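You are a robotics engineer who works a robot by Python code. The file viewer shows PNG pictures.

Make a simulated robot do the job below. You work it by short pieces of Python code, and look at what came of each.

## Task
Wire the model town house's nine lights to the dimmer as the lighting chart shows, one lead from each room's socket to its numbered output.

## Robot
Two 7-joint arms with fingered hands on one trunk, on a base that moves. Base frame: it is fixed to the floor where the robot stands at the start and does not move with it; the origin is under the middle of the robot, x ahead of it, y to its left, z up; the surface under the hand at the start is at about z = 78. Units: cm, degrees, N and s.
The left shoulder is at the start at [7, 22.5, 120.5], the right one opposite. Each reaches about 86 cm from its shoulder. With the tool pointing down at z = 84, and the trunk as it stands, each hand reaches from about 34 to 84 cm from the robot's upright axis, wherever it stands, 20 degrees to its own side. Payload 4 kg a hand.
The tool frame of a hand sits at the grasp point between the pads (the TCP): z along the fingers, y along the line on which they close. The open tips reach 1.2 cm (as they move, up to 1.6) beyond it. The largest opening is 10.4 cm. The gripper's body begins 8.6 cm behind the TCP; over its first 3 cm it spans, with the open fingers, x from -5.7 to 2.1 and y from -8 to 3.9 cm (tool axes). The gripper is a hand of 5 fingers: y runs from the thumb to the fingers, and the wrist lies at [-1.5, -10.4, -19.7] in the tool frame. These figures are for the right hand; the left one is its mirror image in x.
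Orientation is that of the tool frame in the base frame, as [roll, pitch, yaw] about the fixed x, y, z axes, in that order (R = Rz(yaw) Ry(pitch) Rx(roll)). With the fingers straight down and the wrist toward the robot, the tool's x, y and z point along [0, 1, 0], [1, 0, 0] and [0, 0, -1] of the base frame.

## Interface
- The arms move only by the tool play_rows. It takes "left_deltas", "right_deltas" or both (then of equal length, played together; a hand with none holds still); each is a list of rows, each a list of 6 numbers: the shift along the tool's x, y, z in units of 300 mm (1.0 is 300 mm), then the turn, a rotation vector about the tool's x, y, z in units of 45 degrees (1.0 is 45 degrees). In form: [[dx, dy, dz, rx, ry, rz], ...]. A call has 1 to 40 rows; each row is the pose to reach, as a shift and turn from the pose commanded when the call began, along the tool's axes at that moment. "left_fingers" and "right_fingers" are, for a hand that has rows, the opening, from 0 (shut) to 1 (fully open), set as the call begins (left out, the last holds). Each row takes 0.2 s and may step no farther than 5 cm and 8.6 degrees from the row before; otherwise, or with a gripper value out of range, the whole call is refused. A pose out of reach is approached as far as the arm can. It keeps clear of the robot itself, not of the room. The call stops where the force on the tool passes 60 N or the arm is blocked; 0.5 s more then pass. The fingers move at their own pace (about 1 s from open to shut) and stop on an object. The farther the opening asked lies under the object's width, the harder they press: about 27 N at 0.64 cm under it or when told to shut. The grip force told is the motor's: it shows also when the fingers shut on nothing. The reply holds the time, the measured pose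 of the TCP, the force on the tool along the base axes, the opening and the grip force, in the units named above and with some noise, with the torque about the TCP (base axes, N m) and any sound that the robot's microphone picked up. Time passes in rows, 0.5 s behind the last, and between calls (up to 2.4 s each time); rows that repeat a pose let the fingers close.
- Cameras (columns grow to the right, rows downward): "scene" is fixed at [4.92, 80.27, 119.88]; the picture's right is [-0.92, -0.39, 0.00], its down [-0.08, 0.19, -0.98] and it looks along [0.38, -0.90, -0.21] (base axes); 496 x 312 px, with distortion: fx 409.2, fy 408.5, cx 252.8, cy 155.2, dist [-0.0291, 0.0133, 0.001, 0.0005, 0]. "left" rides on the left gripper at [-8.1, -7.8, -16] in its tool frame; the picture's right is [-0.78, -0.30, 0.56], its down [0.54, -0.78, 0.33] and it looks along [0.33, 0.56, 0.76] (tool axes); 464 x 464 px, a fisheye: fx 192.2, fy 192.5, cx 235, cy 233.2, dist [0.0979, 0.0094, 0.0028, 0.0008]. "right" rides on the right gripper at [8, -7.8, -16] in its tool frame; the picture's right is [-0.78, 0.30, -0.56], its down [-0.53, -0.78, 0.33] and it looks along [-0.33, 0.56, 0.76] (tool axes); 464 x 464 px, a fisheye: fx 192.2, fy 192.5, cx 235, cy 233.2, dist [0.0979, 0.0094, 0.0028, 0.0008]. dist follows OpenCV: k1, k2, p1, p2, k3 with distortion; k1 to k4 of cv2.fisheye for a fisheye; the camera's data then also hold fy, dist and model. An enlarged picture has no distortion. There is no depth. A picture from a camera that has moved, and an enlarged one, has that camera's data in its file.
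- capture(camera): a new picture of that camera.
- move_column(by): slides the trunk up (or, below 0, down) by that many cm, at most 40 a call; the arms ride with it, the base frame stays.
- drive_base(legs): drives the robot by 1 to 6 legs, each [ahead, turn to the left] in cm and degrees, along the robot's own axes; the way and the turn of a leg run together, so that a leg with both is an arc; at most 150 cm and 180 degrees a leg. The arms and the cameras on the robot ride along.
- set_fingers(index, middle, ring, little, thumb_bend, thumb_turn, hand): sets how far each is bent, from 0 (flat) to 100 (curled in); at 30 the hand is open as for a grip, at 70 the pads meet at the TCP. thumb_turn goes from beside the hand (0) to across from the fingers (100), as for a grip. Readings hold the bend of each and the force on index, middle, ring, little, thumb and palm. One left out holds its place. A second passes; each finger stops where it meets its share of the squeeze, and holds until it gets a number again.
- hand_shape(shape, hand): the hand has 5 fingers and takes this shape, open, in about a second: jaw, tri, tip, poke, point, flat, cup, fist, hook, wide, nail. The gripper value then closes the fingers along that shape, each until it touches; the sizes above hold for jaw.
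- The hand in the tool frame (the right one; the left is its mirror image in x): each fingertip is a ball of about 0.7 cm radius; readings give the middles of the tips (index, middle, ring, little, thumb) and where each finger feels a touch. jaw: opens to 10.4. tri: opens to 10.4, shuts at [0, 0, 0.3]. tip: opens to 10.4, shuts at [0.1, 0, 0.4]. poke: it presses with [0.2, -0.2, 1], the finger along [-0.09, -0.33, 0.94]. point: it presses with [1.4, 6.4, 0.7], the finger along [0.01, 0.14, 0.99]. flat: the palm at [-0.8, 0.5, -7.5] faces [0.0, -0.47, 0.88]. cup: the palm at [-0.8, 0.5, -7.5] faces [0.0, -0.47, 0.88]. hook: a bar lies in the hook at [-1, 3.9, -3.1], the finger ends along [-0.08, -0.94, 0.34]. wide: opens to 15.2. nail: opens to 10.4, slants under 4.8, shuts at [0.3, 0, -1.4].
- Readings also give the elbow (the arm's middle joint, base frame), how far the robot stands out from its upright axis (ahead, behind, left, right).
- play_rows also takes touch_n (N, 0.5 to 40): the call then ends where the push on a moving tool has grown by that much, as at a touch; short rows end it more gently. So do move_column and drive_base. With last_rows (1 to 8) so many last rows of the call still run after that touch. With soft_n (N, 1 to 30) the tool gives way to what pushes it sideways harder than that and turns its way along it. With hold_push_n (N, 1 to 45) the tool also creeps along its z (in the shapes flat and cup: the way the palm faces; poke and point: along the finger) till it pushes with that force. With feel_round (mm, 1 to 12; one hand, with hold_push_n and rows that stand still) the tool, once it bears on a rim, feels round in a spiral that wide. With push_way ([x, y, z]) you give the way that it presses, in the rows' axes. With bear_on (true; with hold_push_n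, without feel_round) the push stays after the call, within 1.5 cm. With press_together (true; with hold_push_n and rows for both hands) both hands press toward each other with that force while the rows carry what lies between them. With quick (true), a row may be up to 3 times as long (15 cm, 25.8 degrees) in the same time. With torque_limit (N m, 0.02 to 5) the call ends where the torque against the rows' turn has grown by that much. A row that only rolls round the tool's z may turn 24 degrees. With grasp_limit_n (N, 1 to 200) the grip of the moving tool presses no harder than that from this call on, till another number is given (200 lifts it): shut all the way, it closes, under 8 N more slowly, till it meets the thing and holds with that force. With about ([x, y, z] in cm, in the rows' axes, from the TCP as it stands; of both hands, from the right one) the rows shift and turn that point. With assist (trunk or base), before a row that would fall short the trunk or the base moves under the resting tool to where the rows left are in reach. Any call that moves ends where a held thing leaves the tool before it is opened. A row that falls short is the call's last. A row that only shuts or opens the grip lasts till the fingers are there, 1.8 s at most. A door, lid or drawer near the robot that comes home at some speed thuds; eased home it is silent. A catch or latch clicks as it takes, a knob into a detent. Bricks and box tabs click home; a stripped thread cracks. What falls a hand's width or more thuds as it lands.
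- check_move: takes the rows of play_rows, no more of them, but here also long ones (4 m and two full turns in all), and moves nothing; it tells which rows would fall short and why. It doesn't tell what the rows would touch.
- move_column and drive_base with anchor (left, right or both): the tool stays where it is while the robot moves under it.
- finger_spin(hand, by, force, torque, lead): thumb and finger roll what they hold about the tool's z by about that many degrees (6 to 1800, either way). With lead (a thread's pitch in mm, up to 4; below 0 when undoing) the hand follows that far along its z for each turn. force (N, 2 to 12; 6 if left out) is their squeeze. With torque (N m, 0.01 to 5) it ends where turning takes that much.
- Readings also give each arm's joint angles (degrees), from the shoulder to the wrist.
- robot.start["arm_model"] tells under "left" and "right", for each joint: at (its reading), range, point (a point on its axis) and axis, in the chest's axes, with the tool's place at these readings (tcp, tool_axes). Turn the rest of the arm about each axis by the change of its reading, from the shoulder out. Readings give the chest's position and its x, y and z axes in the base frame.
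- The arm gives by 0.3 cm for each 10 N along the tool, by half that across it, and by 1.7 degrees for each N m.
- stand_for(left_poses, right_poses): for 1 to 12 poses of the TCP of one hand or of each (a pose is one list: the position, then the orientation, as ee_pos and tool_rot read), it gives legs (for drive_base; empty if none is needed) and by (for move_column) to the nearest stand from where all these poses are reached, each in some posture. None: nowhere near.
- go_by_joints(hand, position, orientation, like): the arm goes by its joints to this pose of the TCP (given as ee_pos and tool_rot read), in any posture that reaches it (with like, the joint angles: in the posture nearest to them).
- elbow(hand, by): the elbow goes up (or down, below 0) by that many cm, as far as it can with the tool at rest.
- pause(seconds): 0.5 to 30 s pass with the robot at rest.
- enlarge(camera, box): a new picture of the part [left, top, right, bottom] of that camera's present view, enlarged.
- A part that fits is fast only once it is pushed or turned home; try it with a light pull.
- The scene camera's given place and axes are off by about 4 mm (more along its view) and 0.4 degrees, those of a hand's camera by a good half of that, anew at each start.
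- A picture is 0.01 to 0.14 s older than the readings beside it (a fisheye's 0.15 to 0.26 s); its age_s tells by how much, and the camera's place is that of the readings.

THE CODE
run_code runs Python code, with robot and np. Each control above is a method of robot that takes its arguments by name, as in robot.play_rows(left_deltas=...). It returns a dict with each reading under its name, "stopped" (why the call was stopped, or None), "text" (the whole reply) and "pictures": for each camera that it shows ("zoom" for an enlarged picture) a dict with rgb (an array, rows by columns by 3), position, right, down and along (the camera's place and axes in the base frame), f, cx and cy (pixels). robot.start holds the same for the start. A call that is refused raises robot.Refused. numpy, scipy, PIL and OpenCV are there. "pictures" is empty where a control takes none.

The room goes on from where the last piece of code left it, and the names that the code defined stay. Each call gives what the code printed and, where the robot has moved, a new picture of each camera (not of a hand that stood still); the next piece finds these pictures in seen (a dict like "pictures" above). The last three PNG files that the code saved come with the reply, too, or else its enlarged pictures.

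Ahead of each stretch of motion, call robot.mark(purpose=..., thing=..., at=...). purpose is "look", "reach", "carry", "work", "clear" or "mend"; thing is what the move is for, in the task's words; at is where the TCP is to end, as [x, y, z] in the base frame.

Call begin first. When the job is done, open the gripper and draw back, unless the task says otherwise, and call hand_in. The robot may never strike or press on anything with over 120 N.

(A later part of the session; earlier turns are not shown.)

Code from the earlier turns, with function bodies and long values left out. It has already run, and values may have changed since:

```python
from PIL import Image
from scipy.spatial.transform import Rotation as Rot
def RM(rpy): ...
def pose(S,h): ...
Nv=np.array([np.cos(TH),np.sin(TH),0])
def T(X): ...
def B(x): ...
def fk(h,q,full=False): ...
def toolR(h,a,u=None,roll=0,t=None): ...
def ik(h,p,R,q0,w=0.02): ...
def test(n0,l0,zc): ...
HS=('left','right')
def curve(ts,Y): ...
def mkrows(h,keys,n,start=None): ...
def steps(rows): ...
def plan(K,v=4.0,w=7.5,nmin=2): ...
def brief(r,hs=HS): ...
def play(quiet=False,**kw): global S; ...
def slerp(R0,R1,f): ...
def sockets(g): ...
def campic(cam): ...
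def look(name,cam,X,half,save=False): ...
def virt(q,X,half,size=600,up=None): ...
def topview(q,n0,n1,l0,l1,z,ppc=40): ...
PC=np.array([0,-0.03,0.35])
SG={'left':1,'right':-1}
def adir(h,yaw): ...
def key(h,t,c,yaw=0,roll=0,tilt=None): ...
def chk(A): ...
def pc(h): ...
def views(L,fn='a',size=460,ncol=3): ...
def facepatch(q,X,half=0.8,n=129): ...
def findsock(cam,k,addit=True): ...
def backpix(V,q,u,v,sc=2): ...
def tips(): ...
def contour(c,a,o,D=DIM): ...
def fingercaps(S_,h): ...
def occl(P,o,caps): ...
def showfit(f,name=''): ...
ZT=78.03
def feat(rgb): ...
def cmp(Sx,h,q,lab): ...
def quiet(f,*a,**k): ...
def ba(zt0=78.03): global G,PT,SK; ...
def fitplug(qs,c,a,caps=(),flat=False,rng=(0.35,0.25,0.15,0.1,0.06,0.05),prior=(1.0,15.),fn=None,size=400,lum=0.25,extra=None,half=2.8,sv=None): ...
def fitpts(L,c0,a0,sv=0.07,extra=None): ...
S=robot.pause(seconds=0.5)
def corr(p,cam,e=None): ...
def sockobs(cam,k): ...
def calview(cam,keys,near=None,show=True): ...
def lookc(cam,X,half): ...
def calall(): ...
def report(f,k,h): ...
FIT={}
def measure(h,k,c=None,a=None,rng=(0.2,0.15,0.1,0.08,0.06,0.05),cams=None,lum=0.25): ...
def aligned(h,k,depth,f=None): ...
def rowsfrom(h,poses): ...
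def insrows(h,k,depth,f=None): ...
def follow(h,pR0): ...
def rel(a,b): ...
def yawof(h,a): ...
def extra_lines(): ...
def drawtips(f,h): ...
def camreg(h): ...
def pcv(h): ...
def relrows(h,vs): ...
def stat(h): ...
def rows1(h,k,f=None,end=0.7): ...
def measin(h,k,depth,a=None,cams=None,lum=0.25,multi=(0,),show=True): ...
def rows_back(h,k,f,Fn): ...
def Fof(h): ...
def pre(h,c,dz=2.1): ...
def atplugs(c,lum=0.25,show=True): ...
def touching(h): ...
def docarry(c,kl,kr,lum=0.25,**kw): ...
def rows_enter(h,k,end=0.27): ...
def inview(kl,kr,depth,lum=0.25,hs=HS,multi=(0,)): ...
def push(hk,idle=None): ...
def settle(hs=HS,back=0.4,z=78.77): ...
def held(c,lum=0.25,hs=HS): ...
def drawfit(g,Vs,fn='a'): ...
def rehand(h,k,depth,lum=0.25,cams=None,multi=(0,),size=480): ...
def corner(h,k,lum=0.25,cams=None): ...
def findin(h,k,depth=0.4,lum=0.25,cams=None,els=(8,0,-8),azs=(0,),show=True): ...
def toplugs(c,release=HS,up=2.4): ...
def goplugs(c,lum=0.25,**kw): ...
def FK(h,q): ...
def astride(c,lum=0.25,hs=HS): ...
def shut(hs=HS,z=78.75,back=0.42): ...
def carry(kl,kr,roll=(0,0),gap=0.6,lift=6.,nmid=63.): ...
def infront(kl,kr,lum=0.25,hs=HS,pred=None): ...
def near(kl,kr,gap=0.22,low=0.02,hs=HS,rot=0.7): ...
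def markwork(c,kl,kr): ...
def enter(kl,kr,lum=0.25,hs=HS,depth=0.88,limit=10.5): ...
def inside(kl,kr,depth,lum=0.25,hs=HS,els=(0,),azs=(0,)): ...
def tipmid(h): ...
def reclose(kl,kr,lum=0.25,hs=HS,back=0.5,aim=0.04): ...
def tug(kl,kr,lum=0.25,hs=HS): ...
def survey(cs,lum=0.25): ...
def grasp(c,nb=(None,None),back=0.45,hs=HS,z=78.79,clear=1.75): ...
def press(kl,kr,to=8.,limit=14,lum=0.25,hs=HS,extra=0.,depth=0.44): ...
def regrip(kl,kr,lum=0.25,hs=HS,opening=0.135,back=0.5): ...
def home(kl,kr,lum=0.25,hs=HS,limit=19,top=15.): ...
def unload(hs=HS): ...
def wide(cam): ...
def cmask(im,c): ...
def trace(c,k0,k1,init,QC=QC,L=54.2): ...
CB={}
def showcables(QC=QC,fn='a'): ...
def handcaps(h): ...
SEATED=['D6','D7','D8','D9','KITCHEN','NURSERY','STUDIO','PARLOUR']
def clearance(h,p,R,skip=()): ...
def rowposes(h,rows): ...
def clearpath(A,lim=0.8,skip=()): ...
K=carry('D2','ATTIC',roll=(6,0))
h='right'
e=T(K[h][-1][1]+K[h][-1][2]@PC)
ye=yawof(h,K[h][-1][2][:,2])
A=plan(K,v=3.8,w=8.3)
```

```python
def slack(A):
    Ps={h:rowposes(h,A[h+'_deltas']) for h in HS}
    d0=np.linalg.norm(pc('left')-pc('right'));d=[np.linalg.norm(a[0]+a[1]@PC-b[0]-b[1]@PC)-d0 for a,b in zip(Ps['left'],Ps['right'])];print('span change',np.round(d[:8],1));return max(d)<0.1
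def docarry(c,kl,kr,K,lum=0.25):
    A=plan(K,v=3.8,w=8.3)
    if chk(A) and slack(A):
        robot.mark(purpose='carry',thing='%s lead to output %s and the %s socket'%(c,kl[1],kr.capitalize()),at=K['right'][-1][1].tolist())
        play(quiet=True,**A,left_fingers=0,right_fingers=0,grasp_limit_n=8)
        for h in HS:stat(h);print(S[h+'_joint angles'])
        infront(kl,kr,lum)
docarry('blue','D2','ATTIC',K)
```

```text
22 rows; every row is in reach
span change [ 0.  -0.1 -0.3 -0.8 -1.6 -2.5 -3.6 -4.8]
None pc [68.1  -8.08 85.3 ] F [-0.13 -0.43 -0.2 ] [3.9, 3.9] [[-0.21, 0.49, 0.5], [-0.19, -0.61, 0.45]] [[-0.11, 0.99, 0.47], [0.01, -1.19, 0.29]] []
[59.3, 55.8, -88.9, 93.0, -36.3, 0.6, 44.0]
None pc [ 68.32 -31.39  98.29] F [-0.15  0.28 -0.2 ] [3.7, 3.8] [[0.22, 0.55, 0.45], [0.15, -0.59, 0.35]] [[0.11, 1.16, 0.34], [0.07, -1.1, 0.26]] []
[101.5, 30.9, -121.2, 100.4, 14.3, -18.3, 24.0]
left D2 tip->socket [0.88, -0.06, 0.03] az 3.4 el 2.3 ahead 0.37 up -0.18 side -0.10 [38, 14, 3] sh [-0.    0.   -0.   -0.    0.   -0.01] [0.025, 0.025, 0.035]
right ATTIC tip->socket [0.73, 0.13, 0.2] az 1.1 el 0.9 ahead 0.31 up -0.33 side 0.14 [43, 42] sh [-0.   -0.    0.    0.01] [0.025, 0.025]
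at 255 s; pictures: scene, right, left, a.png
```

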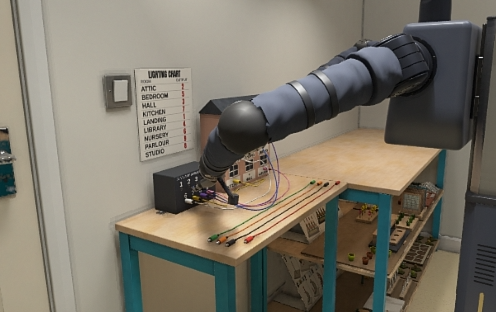

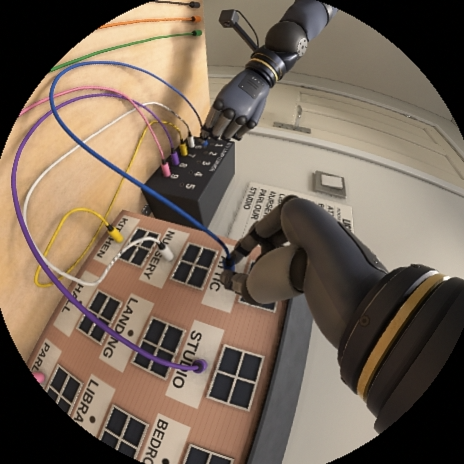

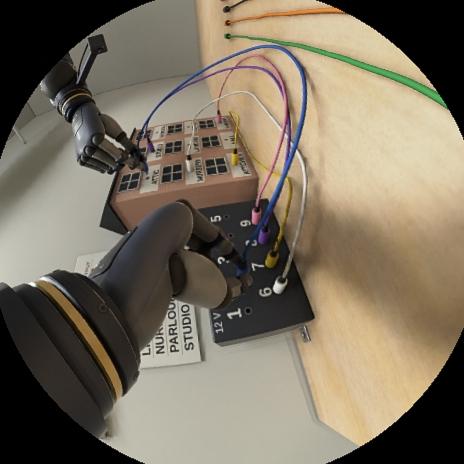

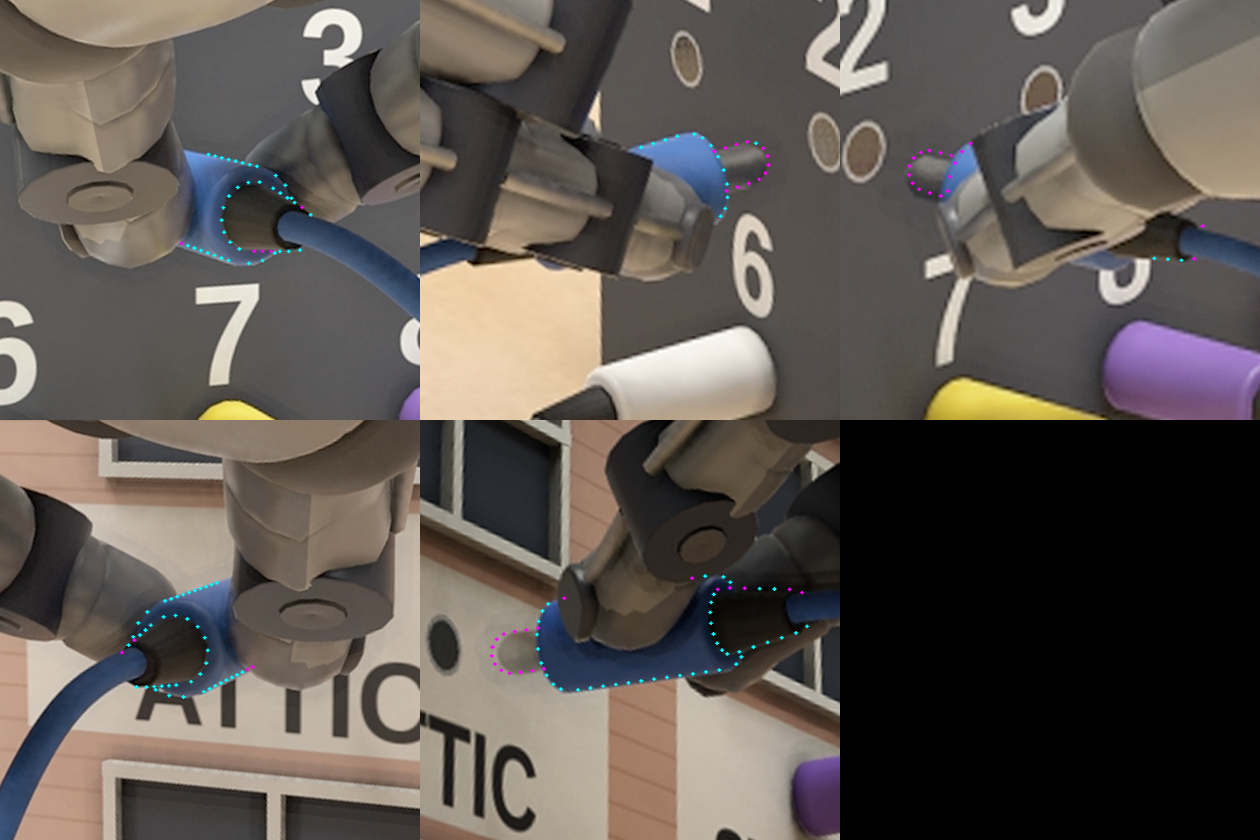

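```python
markwork('blue','D2','ATTIC');near('D2','ATTIC',rot=0);infront('D2','ATTIC');print(S['left_joint angles'])
```

```text
None pc [68.92 -8.09 85.31] F [-0.07 -0.21 -0.9 ] [3.9, 3.9] [[-0.24, 0.52, 0.43], [-0.01, -0.54, 0.37]] [[-0.11, 0.99, 0.47], [0.01, -1.19, 0.29]] []
None pc [ 68.72 -31.13  98.62] F [ 0.18 -0.48 -0.1 ] [3.7, 3.7] [[0.35, 0.56, 0.49], [0.26, -0.66, 0.38]] [[0.11, 1.16, 0.34], [0.07, -1.1, 0.26]] []
left D2 tip->socket [0.17, -0.05, 0.1] az 3.3 el 2.3 ahead 0.38 up -0.18 side -0.09 [39, 16, 11] sh [-0.    0.   -0.    0.    0.01 -0.  ] [0.025, 0.025, 0.035]
right ATTIC tip->socket [0.16, -0.02, -0.04] az 0.6 el 1.2 ahead 0.30 up -0.31 side 0.13 [41, 46] sh [ 0.  0.  0. -0.] [0.025, 0.025]
[59.2, 54.8, -88.2, 91.4, -36.2, 1.5, 43.8]
at 256 s; pictures: scene, right, left, a.png
```

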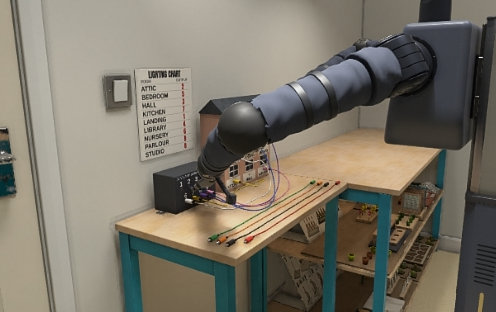

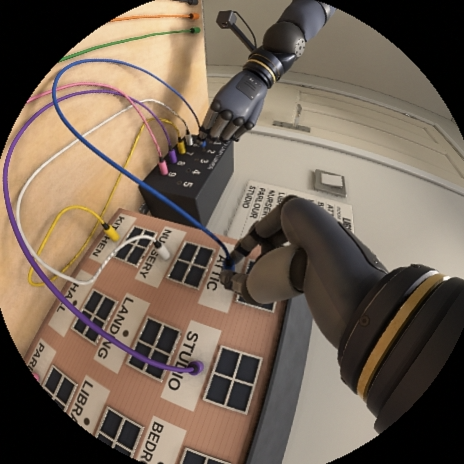

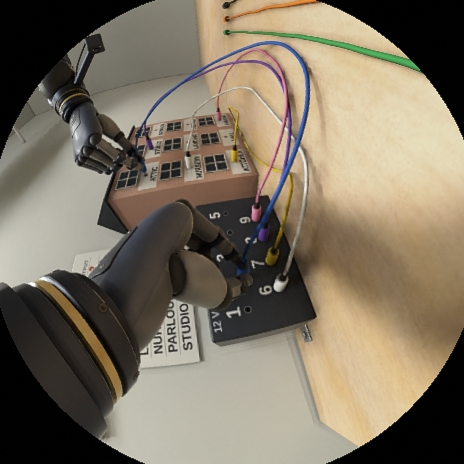

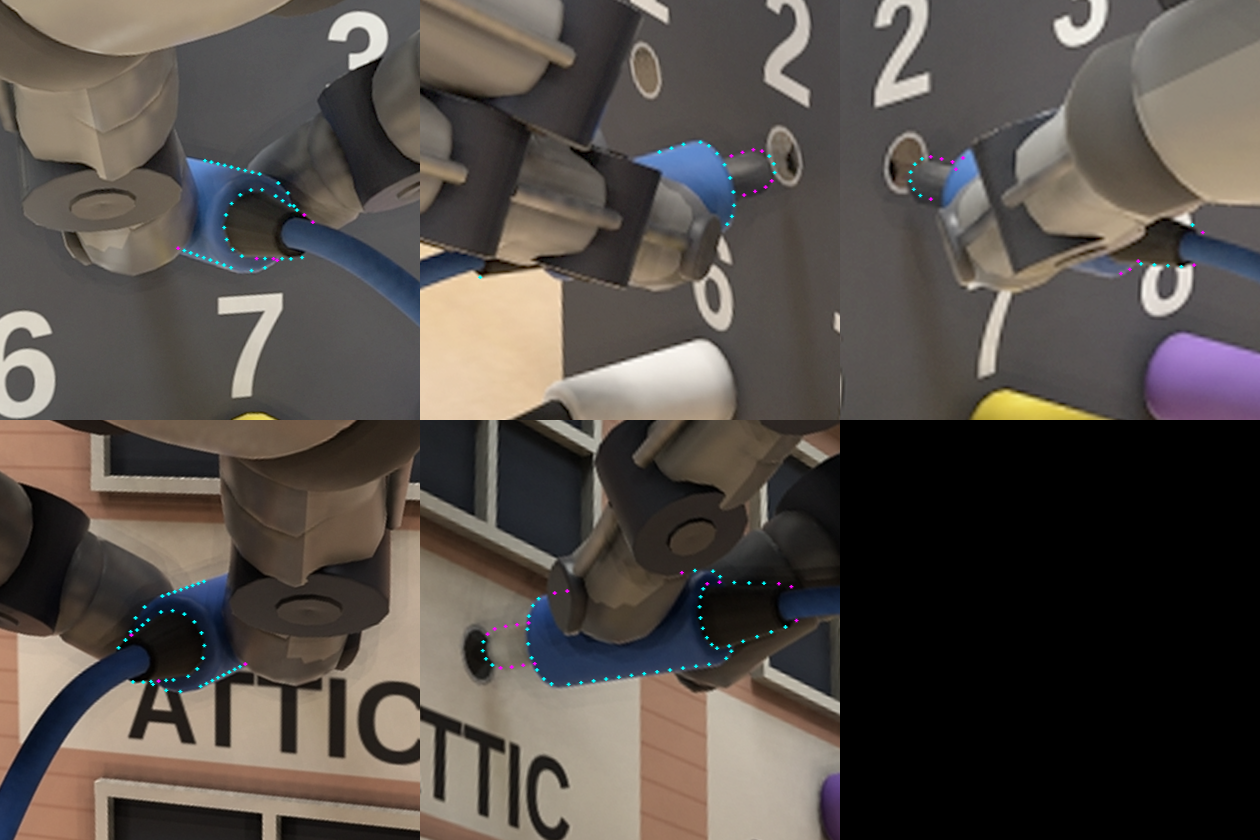

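```python
def enter(kl,kr,lum=0.25,hs=HS,depth=1.08,limit=11):
    kw={}
    for h,k in zip(HS,(kl,kr)):
        if h not in hs:continue
        f=FIT[h];d=T(SK[k]-f['c']-2.15*f['a']);cor=np.array([0,d[1]*0.85,d[2]*0.85-0.015]);g=d[0]
        R=pose(S,h)[1];yv=T(R[:,1]);uv=T(np.cross(R[:,1],Nv)*SG[h])
        ns=[max(0,g-0.2)*0.5,max(0,g-0.08),g+0.08,g+0.27,g+0.52,g+0.8,g+depth]
        kw[h+'_deltas']=relrows(h,[cor+[n_,0,0]-(yv*0.08+uv*0.04)*max(0,n_-g-0.3) for n_ in ns])
    play(quiet=True,**kw,grasp_limit_n=limit)
    for h in hs:stat(h)
    inside(kl,kr,(0.33,0.45),lum,hs,els=(1,))
enter('D2','ATTIC')
```

```text
None pc [69.74 -8.36 85.58] F [-7.45  0.28 -0.2 ] [10.7, 12.2] [[-0.32, 0.49, 0.48], [-0.32, -0.75, 0.38]] [[-0.22, 0.88, 0.42], [-0.19, -1.16, 0.33]] []
None pc [ 69.55 -30.95  98.38] F [-7.33  0.2  -0.3 ] [11.8, 10.9] [[0.23, 0.48, 0.42], [0.25, -0.65, 0.38]] [[0.11, 0.92, 0.43], [0.05, -0.93, 0.36]] []
left D2 depth 0.19 az 5.1 el 1.4 ahead -0.04 up -0.28 side -0.21 [30, 9, 11] [50, 49]
right ATTIC depth 0.41 az 2.0 el 3.5 ahead 0.04 up -0.38 side 0.04 [35, 43] [78, 78]
at 258 s; pictures: scene, right, left, a.png
```

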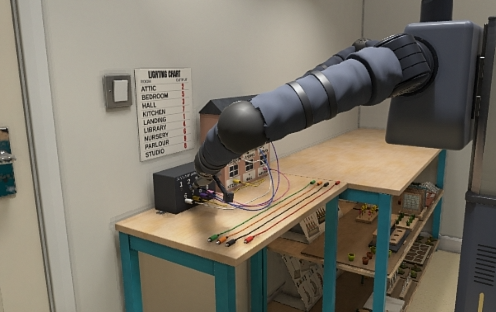

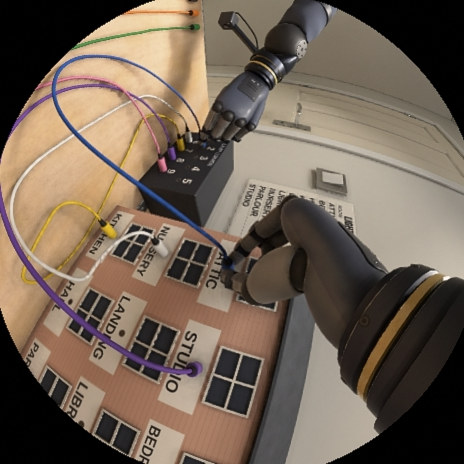

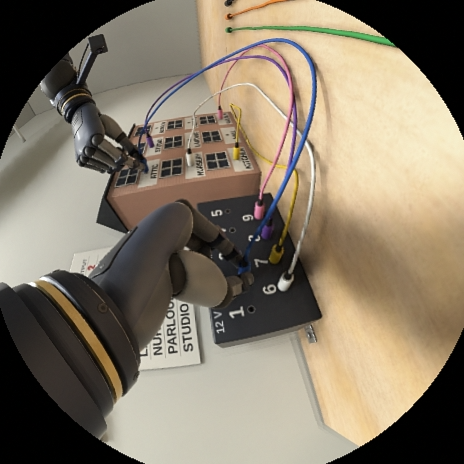

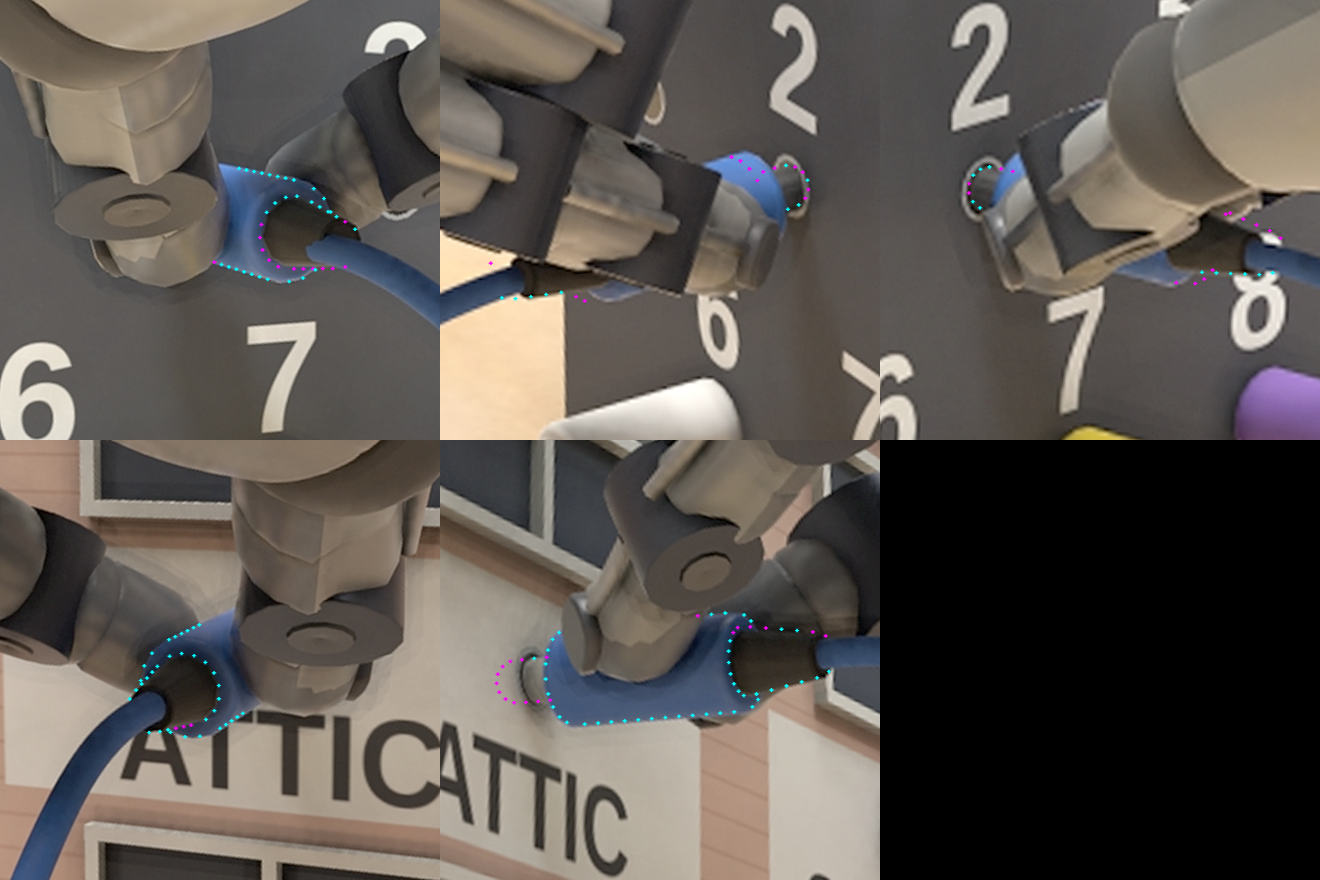

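```python
f=findin('left','D2',(0.3,0.38,0.46),cams=['left','right','scene'],els=(2,),azs=(5,8));Image.fromarray(np.hstack(f['ims'])).resize((1980,660),Image.LANCZOS).save('a.png')
```

```text
left D2 depth 0.39 az 7.6 el 1.6 ahead 0.16 up -0.30 side -0.14 [35, 17, 10] [63, 61, 60, 51, 62, 61]
at 258 s; pictures: a.png
```

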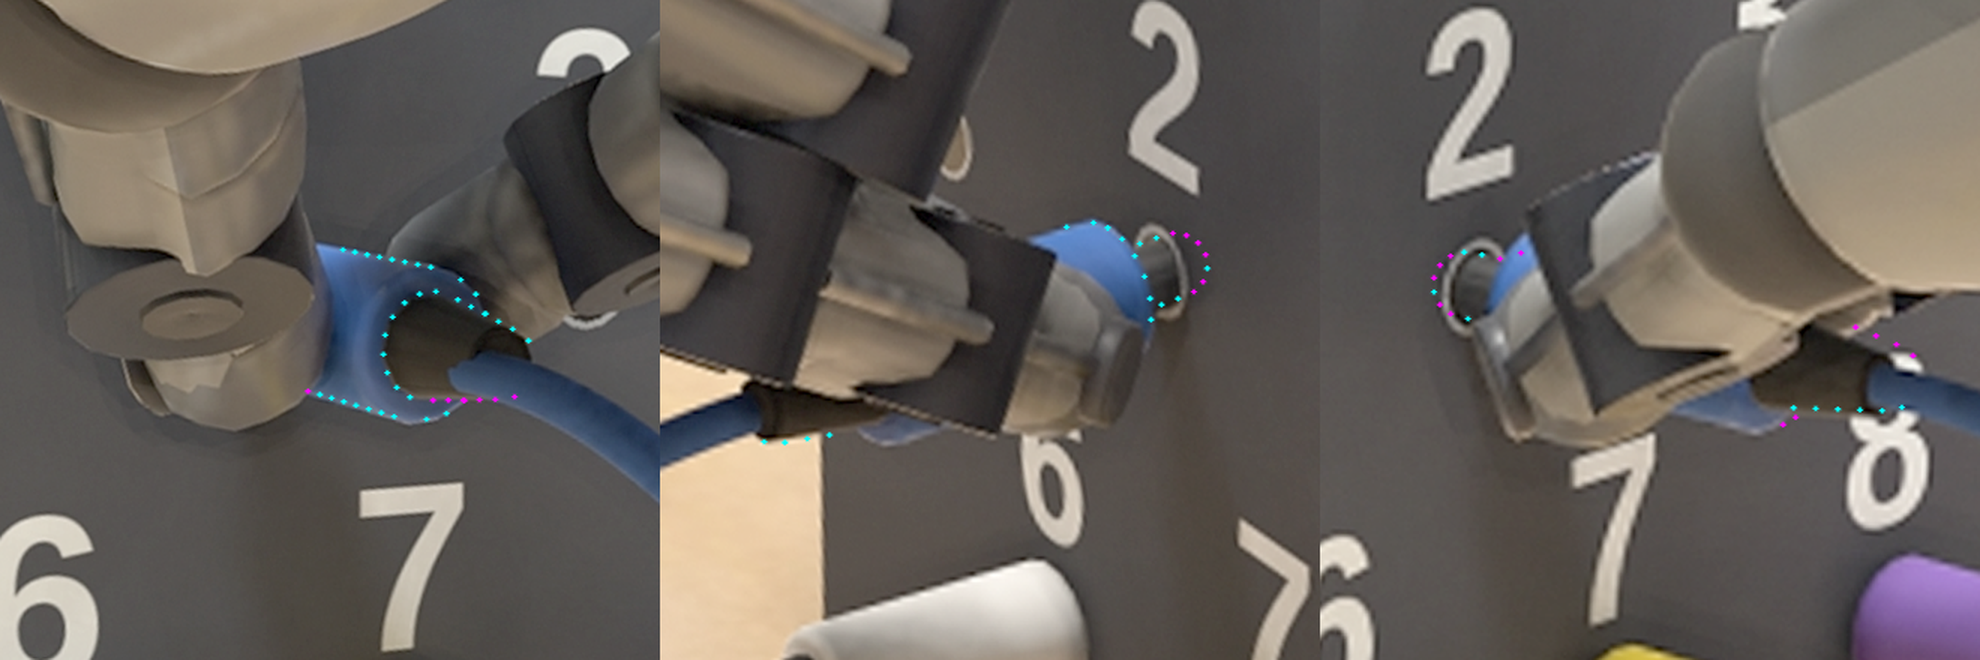

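```python
def regrip(kl,kr,lum=0.25,hs=HS,opening=0.135,back=0.5):
    kw={};az={}
    for h in hs:
        f=FIT[h];Fh=Fof(h);a=T(f['a']);u=np.cross(pose(S,h)[1][:,1],f['a'])*SG[h]
        d=T(f['c']-back*f['a']+0.06*u-f['pv'])+np.array([0.057*Fh[0],0.02*Fh[1]+0.25*a[1]*2.2,0.02*Fh[2]])
        kw[h+'_deltas']=relrows(h,[d*[0.6,0.3,0],d*[0.9,0.8,0.2],d*[1,1,0.7],d]);kw[h+'_fingers']=opening
    play(quiet=True,**kw)
    for h in hs:stat(h)
    again(kl,kr,lum,hs,dels=(0,4))
def again(kl,kr,lum=0.25,hs=HS,dels=(0,),dd=(-0.04,0.08),daz=(1,0.5)):
    """refit the plugs in their sockets, starting from the last fit"""
    quiet(calall);ims=[]
    for h,k in zip(HS,(kl,kr)):
        if h not in hs:continue
        f=FIT[h];a=T(f['a']);az=np.degrees(np.arctan2(a[1],a[0]));el=np.degrees(np.arcsin(a[2]))
        cams=[h,'right' if h=='left' else 'left']+(['scene'] if h=='left' else [])
        f=findin(h,k,tuple(f['depth']+x for x in dd),lum,cams=cams,els=tuple(el+x for x in dels),azs=tuple(az*x for x in daz) if abs(az)>3 else (az,))
        ims.append(np.hstack(f['ims']+[np.zeros_like(f['ims'][0])]*(3-len(cams))))
    Image.fromarray(np.vstack(ims)).save('a.png')
regrip('D2','ATTIC')
```

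```text
None pc [69.43 -8.11 85.14] F [-1.12  1.23  0.7 ] [0.0, 0.1] [] [[-0.1, 1.4, 0.39], [-0.15, -1.55, 0.33]] []
None pc [ 69.11 -31.1   98.29] F [-0.44 -0.38 -0.4 ] [0.2, 0.2] [] [[0.1, 1.25, 0.39], [0.07, -1.35, 0.28]] []
left D2 depth 0.48 az 4.8 el 4.3 ahead 0.42 up -0.08 side -0.05 [44, 17, 7] [67, 67, 68, 68, 68, 67, 67, 68]
right ATTIC depth 0.41 az 2.2 el 4.3 ahead 0.51 up -0.23 side 0.06 [40, 40] [79, 79, 80, 80]
at 259 s; pictures: scene, right, left, a.png
```

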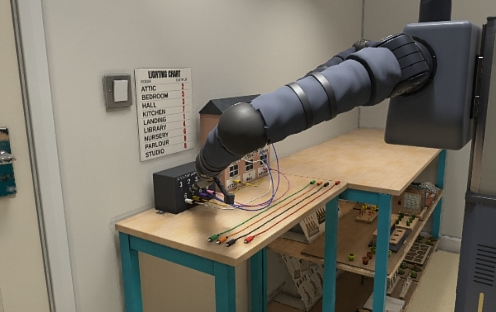

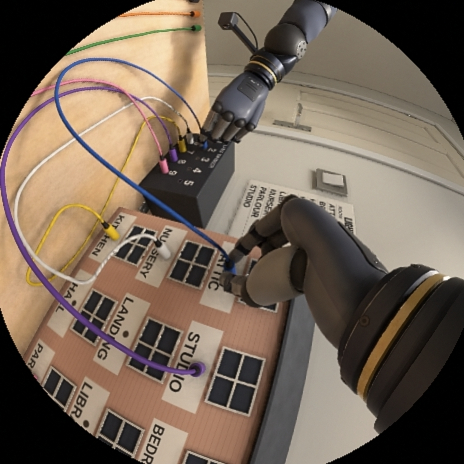

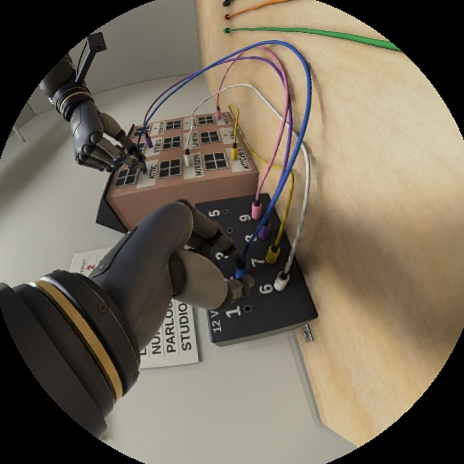

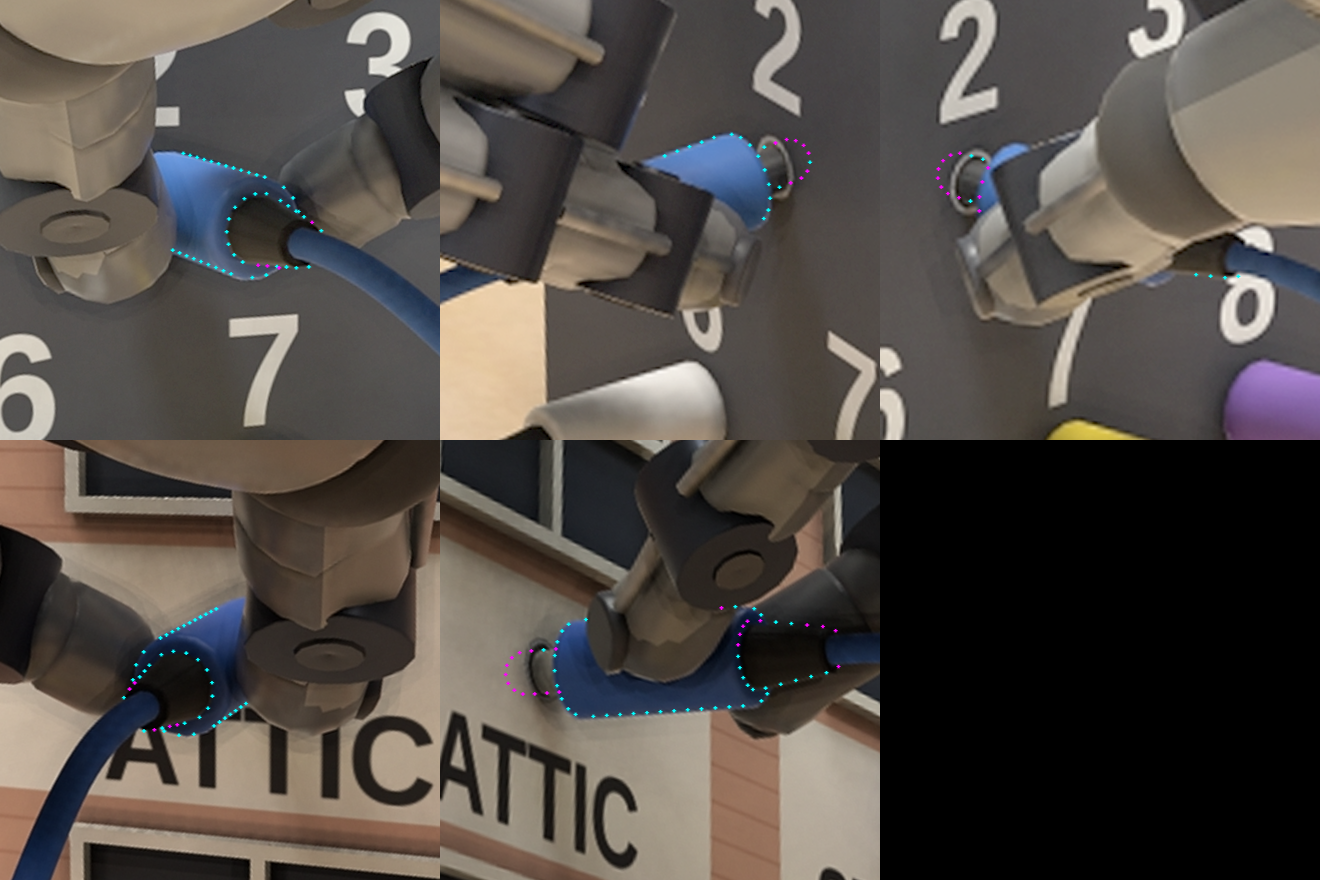

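```python
def offs(h,back=0.5,aim=-0.04):
    f=FIT[h];R=pose(S,h)[1];u=np.cross(R[:,1],f['a'])*SG[h];tm=tipmid(h)
    d=f['c']-back*f['a']-f['pv'];return T(d-u*(0.7*(tm@u)+aim)-R[:,1]*(0.5*tm@R[:,1]))*0.85,T(u)
def reclose(kl,kr,lum=0.25,hs=HS):
    D={h:offs(h) for h in hs};print({h:D[h][0] for h in hs})
    big=[h for h in hs if abs(D[h][0]@D[h][1])>0.09]
    if big:
        play(quiet=True,**{h+'_deltas':relrows(h,[D[h][0]]*2) for h in hs},**{h+'_fingers':0.15 for h in big})
        D={h:(np.zeros(3),0) for h in hs}
    kw={}
    for h in hs:kw[h+'_deltas']=relrows(h,[D[h][0]]*3);kw[h+'_fingers']=0
    play(quiet=True,**kw,grasp_limit_n=7.5)
    for h in hs:stat(h)
    again(kl,kr,lum,hs)
reclose('D2','ATTIC')
```

```text
{'left': array([-0.07, -0.01,  0.02]), 'right': array([ 0.02,  0.03, -0.13])}
None pc [69.38 -8.11 85.26] F [ 0.25 -0.07  0.1 ] [5.9, 6.4] [[-0.11, 0.6, 0.4], [-0.12, -0.48, 0.36]] [[-0.02, 1.12, 0.39], [0.03, -1.06, 0.27]] []
None pc [ 69.3  -31.    98.05] F [ 0.01  0.16 -0.22] [7.6, 7.6] [[0.1, 0.59, 0.41], [0.11, -0.58, 0.32]] [[0.1, 0.96, 0.41], [-0.02, -1.23, 0.32]] []
left D2 depth 0.46 az 2.5 el 4.7 ahead 0.48 up -0.12 side -0.02 [35, 15, 13] [62, 63, 62, 62]
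right ATTIC depth 0.45 az 2.0 el 4.1 ahead 0.52 up 0.06 side 0.07 [38, 34] [72, 72]
at 261 s; pictures: scene, right, left, a.png
```

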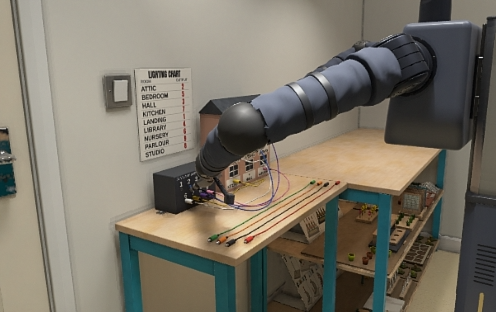

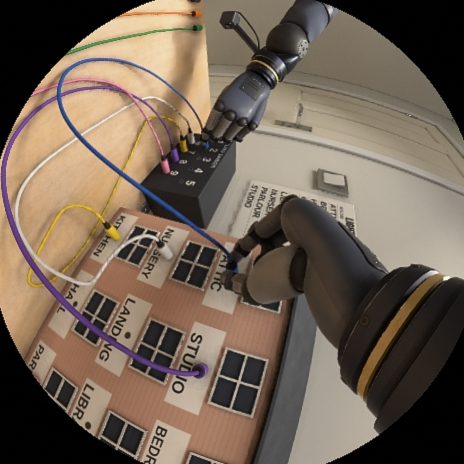

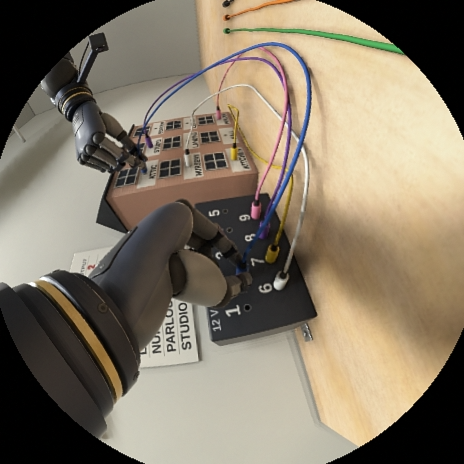

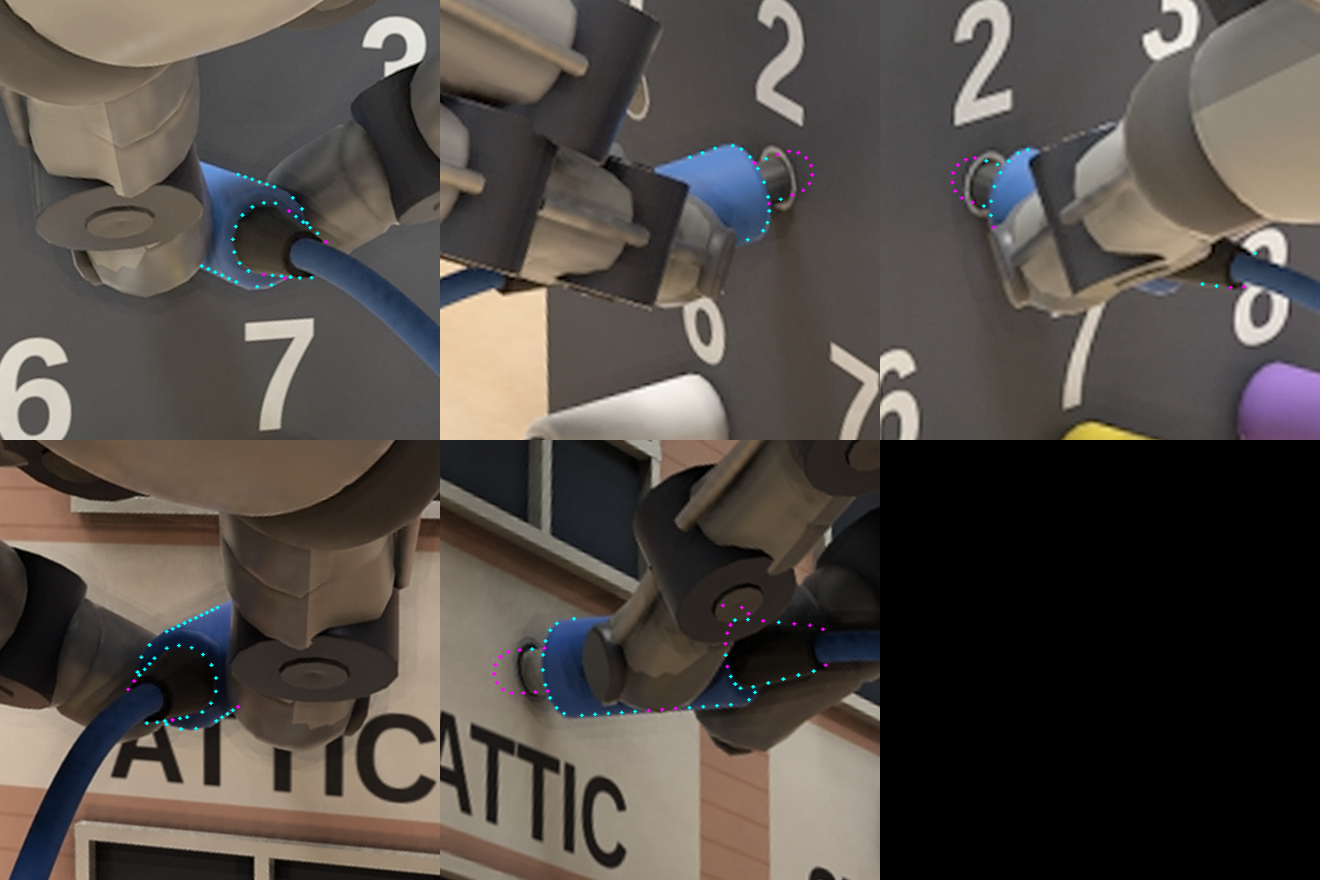

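```python
press('D2','ATTIC',to=7,limit=15,depth=(0.4,0.5))
```

```text
None pc [69.76 -7.8  85.56] F [-7.17  1.65  1.1 ] [14.3, 15.1] [[-0.73, 0.6, 0.4], [-0.29, -0.42, 0.38]] [[-0.88, 0.91, 0.39], [-0.05, -0.97, 0.2]] []
None pc [ 69.75 -30.89  97.89] F [-2.93  0.53 -0.1 ] [3.4, 1.2] [[-0.13, 0.66, -0.99], [-0.32, -0.51, 0.2]] [[0.16, 0.49, 0.45], [0.01, -1.0, 0.28]] []
left D2 depth 0.52 az -1.0 el 6.2 ahead 0.15 up -0.37 side -0.02 [37, 23, 14] [51, 74]
right ATTIC depth 0.33 az -1.0 el 1.6 ahead -0.23 up 0.26 side 0.16 [10, 13] [22, 23]
at 263 s; pictures: scene, right, left, a.png
```

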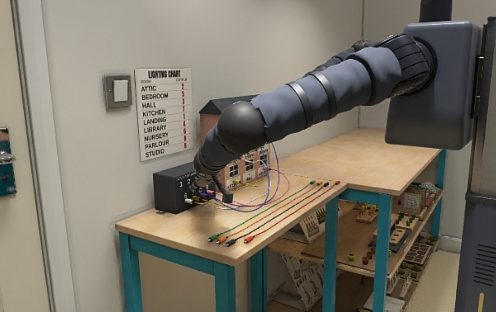

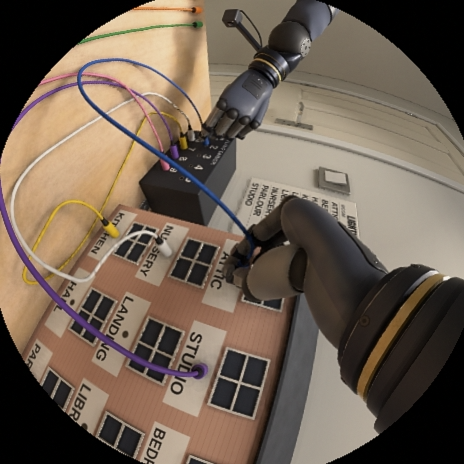

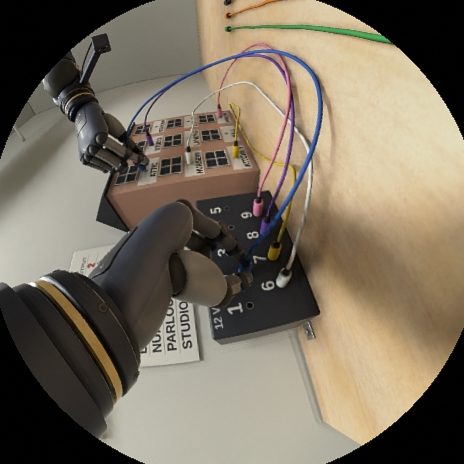

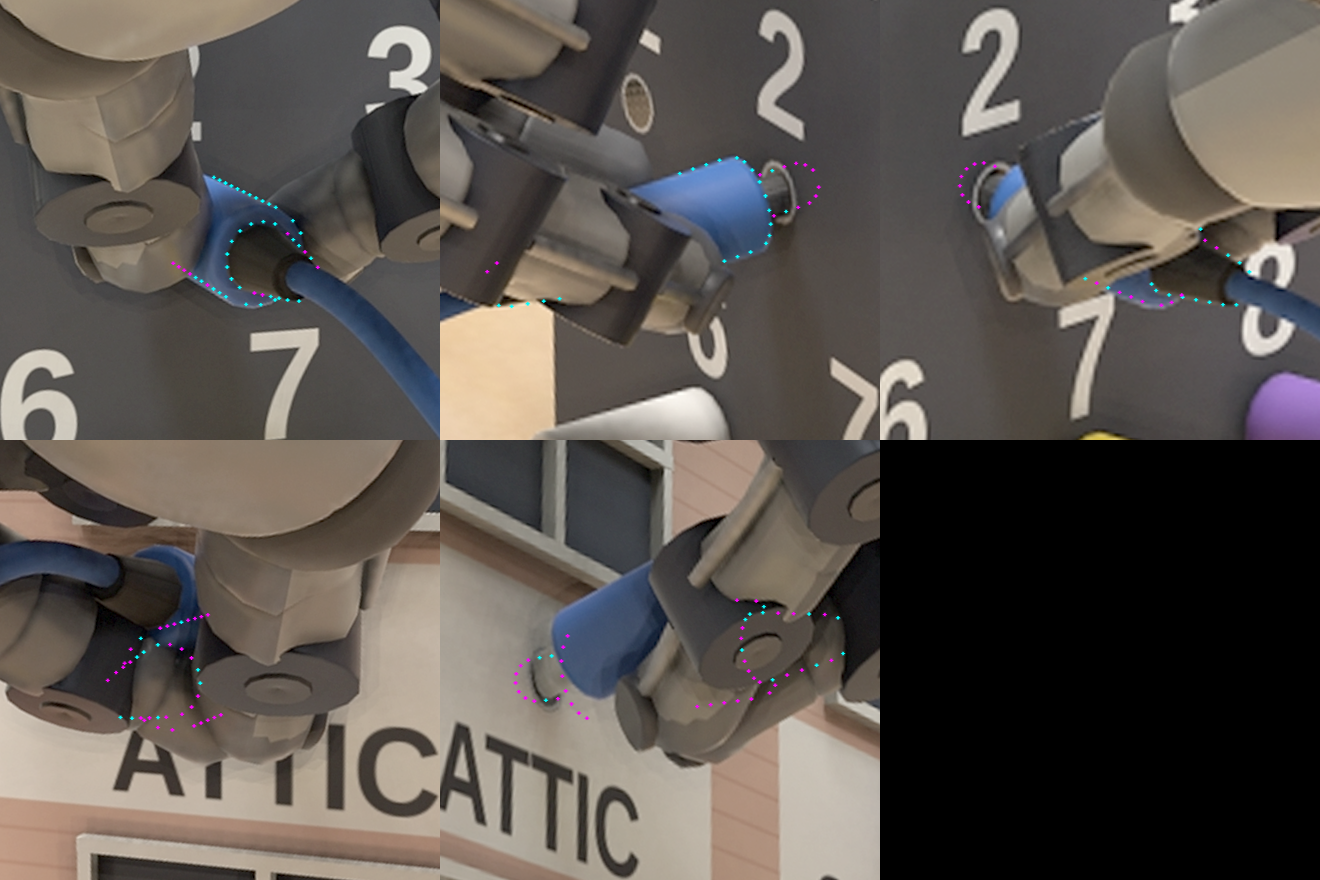

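```python
FL=FIT['left']
f=findin('right','ATTIC',(0.2,0.35),cams=['right','left'],els=(-20,-28,-35),azs=(0,-10));print(T(f['c']),T(f['pv']),T(f['c']+2.15*f['a']-SK['ATTIC']))
Image.fromarray(np.hstack(f['ims'])).resize((1600,800),Image.LANCZOS).save('a.png');print(S['right_fingertips'],S['right_finger forces'],S['right_gripper_width'])
```

```text
right ATTIC depth 0.33 az -6.4 el -15.7 ahead -0.40 up 0.76 side 0.33 [21, 16] [15, 28, 14, 13, 9, 4, 18, 37, 14, 13, 11, 6]
[ 69.73 -30.71  98.75] [ 69.87 -31.05  97.92] [ 0.33 -0.02 -0.05]
[[0.16, 0.49, 0.45], [-0.86, -0.38, -4.78], [-2.55, -0.71, -5.6], [-3.61, -0.91, -6.17], [0.01, -1.0, 0.28]] [3.4, 0.1, 0.1, 0.1, 1.2, 0.0] 0.02
at 263 s; pictures: a.png
```

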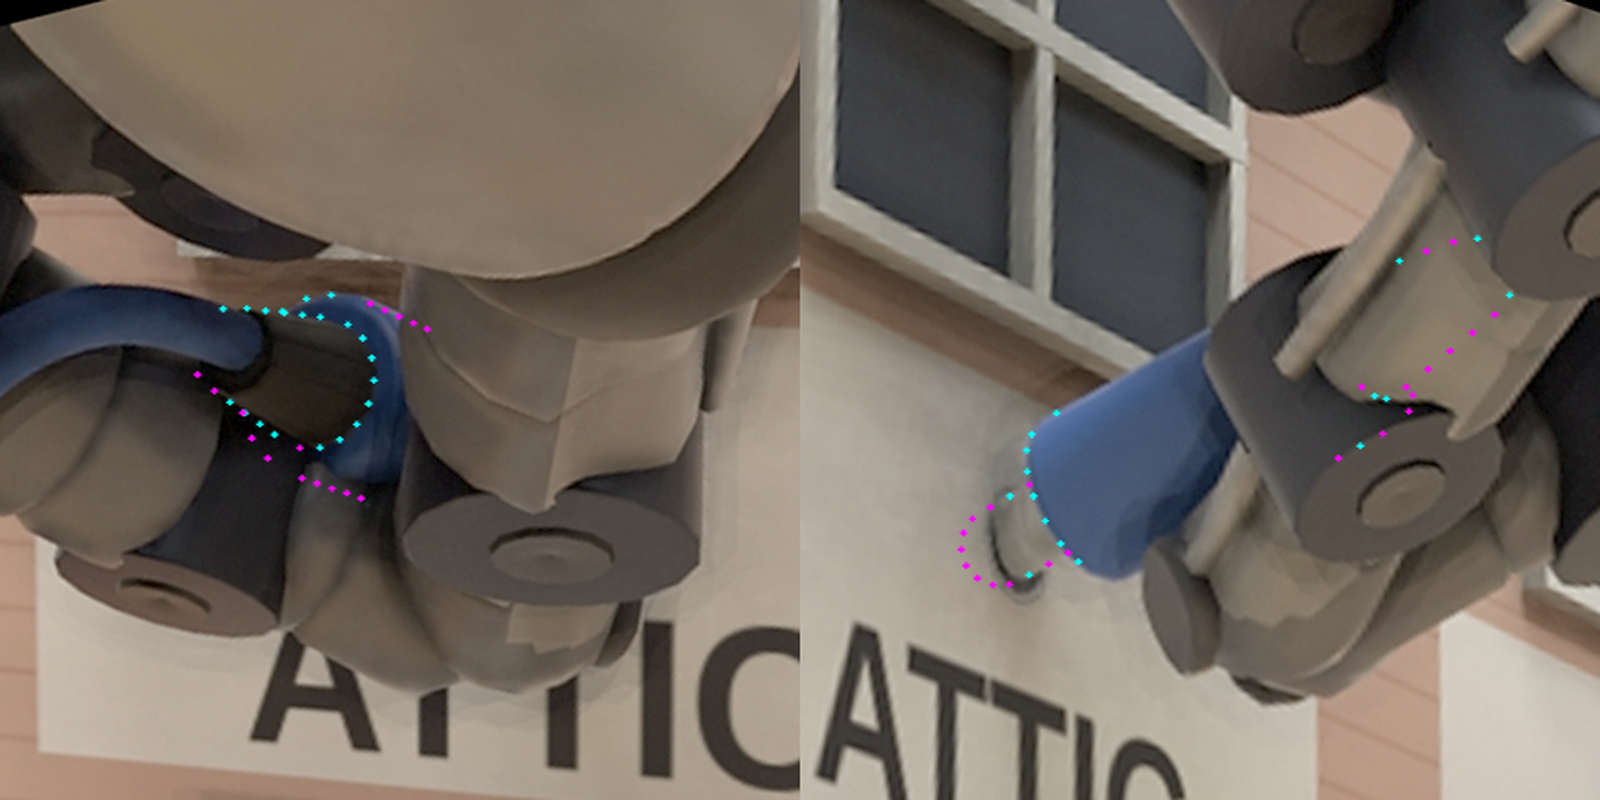

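```python
def retilt(h,tilt,target,roll=None,n=4,pre=None):
    """rows that take the pinch by 'target' (table frame) and pitch the hand to 'tilt' about the pinch axis"""
    p0,R0=pose(S,h);c0=p0+R0@PC;t0=np.degrees(np.arcsin(np.clip(R0[:,2]@Nv,-1,1)))
    R1=R0@Rot.from_rotvec([0,-np.radians(tilt-t0)*(1 if h=='right' else -1),0]).as_matrix()
    assert R1[:,2]@Nv>R0[:,2]@Nv-1e-6 or tilt<t0
    P=[]
    for i in range(1,n+1):
        w=i/n;wr=np.clip((i-0.7)/(n-0.7),0,1);R=slerp(R0,R1,wr);x=c0+B(np.array(target)*[min(1,w*1.8),min(1,w*1.5),w]);P.append((x-R@PC,R))
    return rowsfrom(h,P)
f=FL;Fh=Fof('left');u=np.cross(pose(S,'left')[1][:,1],f['a'])
d=T(f['c']-0.55*f['a']+0.12*u-f['pv'])+np.array([0.057*Fh[0],0.02*Fh[1],0.02*Fh[2]]);print(d)
A=dict(left_deltas=retilt('left',72,d,n=5),right_deltas=relrows('right',[np.array([-0.42,0.05,-0.4])*w for w in(0.1,0.3,0.55,0.8,1)]))
if chk(A):
    robot.mark(purpose='mend',thing='blue lead: grip its plugs anew in the sockets',at=(pose(S,'right')[0]+B([-0.4,0,-0.4])).tolist())
    play(quiet=True,**A,left_fingers=0.15)
    for h in HS:stat(h)
    print(S['left_joint angles']);FIT['left']=FL
    again('D2','ATTIC',dels=(0,6),dd=(-0.03,0.08))
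```

```text
[-0.78  0.04 -0.27]
5 rows; every row is in reach
None pc [69.37 -7.92 84.99] F [-0.18  0.48  0.8 ] [0.1, 0.0] [] [[-0.1, 1.44, 0.41], [-0.04, -1.52, 0.31]] []
None pc [ 69.64 -31.01  97.6 ] F [ 0.02 -0.71  0.7 ] [0.0, 0.1] [] [[0.27, 0.1, 0.14], [-0.07, -0.51, 0.15]] []
[23.3, 45.0, -43.9, 89.6, -46.6, 6.9, 20.2]
left D2 depth 0.55 az 1.2 el 3.0 ahead 0.66 up 0.04 side 0.20 [44, 27, 12] [82, 66, 83, 69]
right ATTIC depth 0.34 az -5.5 el -14.7 ahead -0.20 up 1.00 side 0.32 [15, 18] [33, 33, 26, 26, 33, 32, 26, 26]
at 265 s; pictures: scene, left, a.png
```

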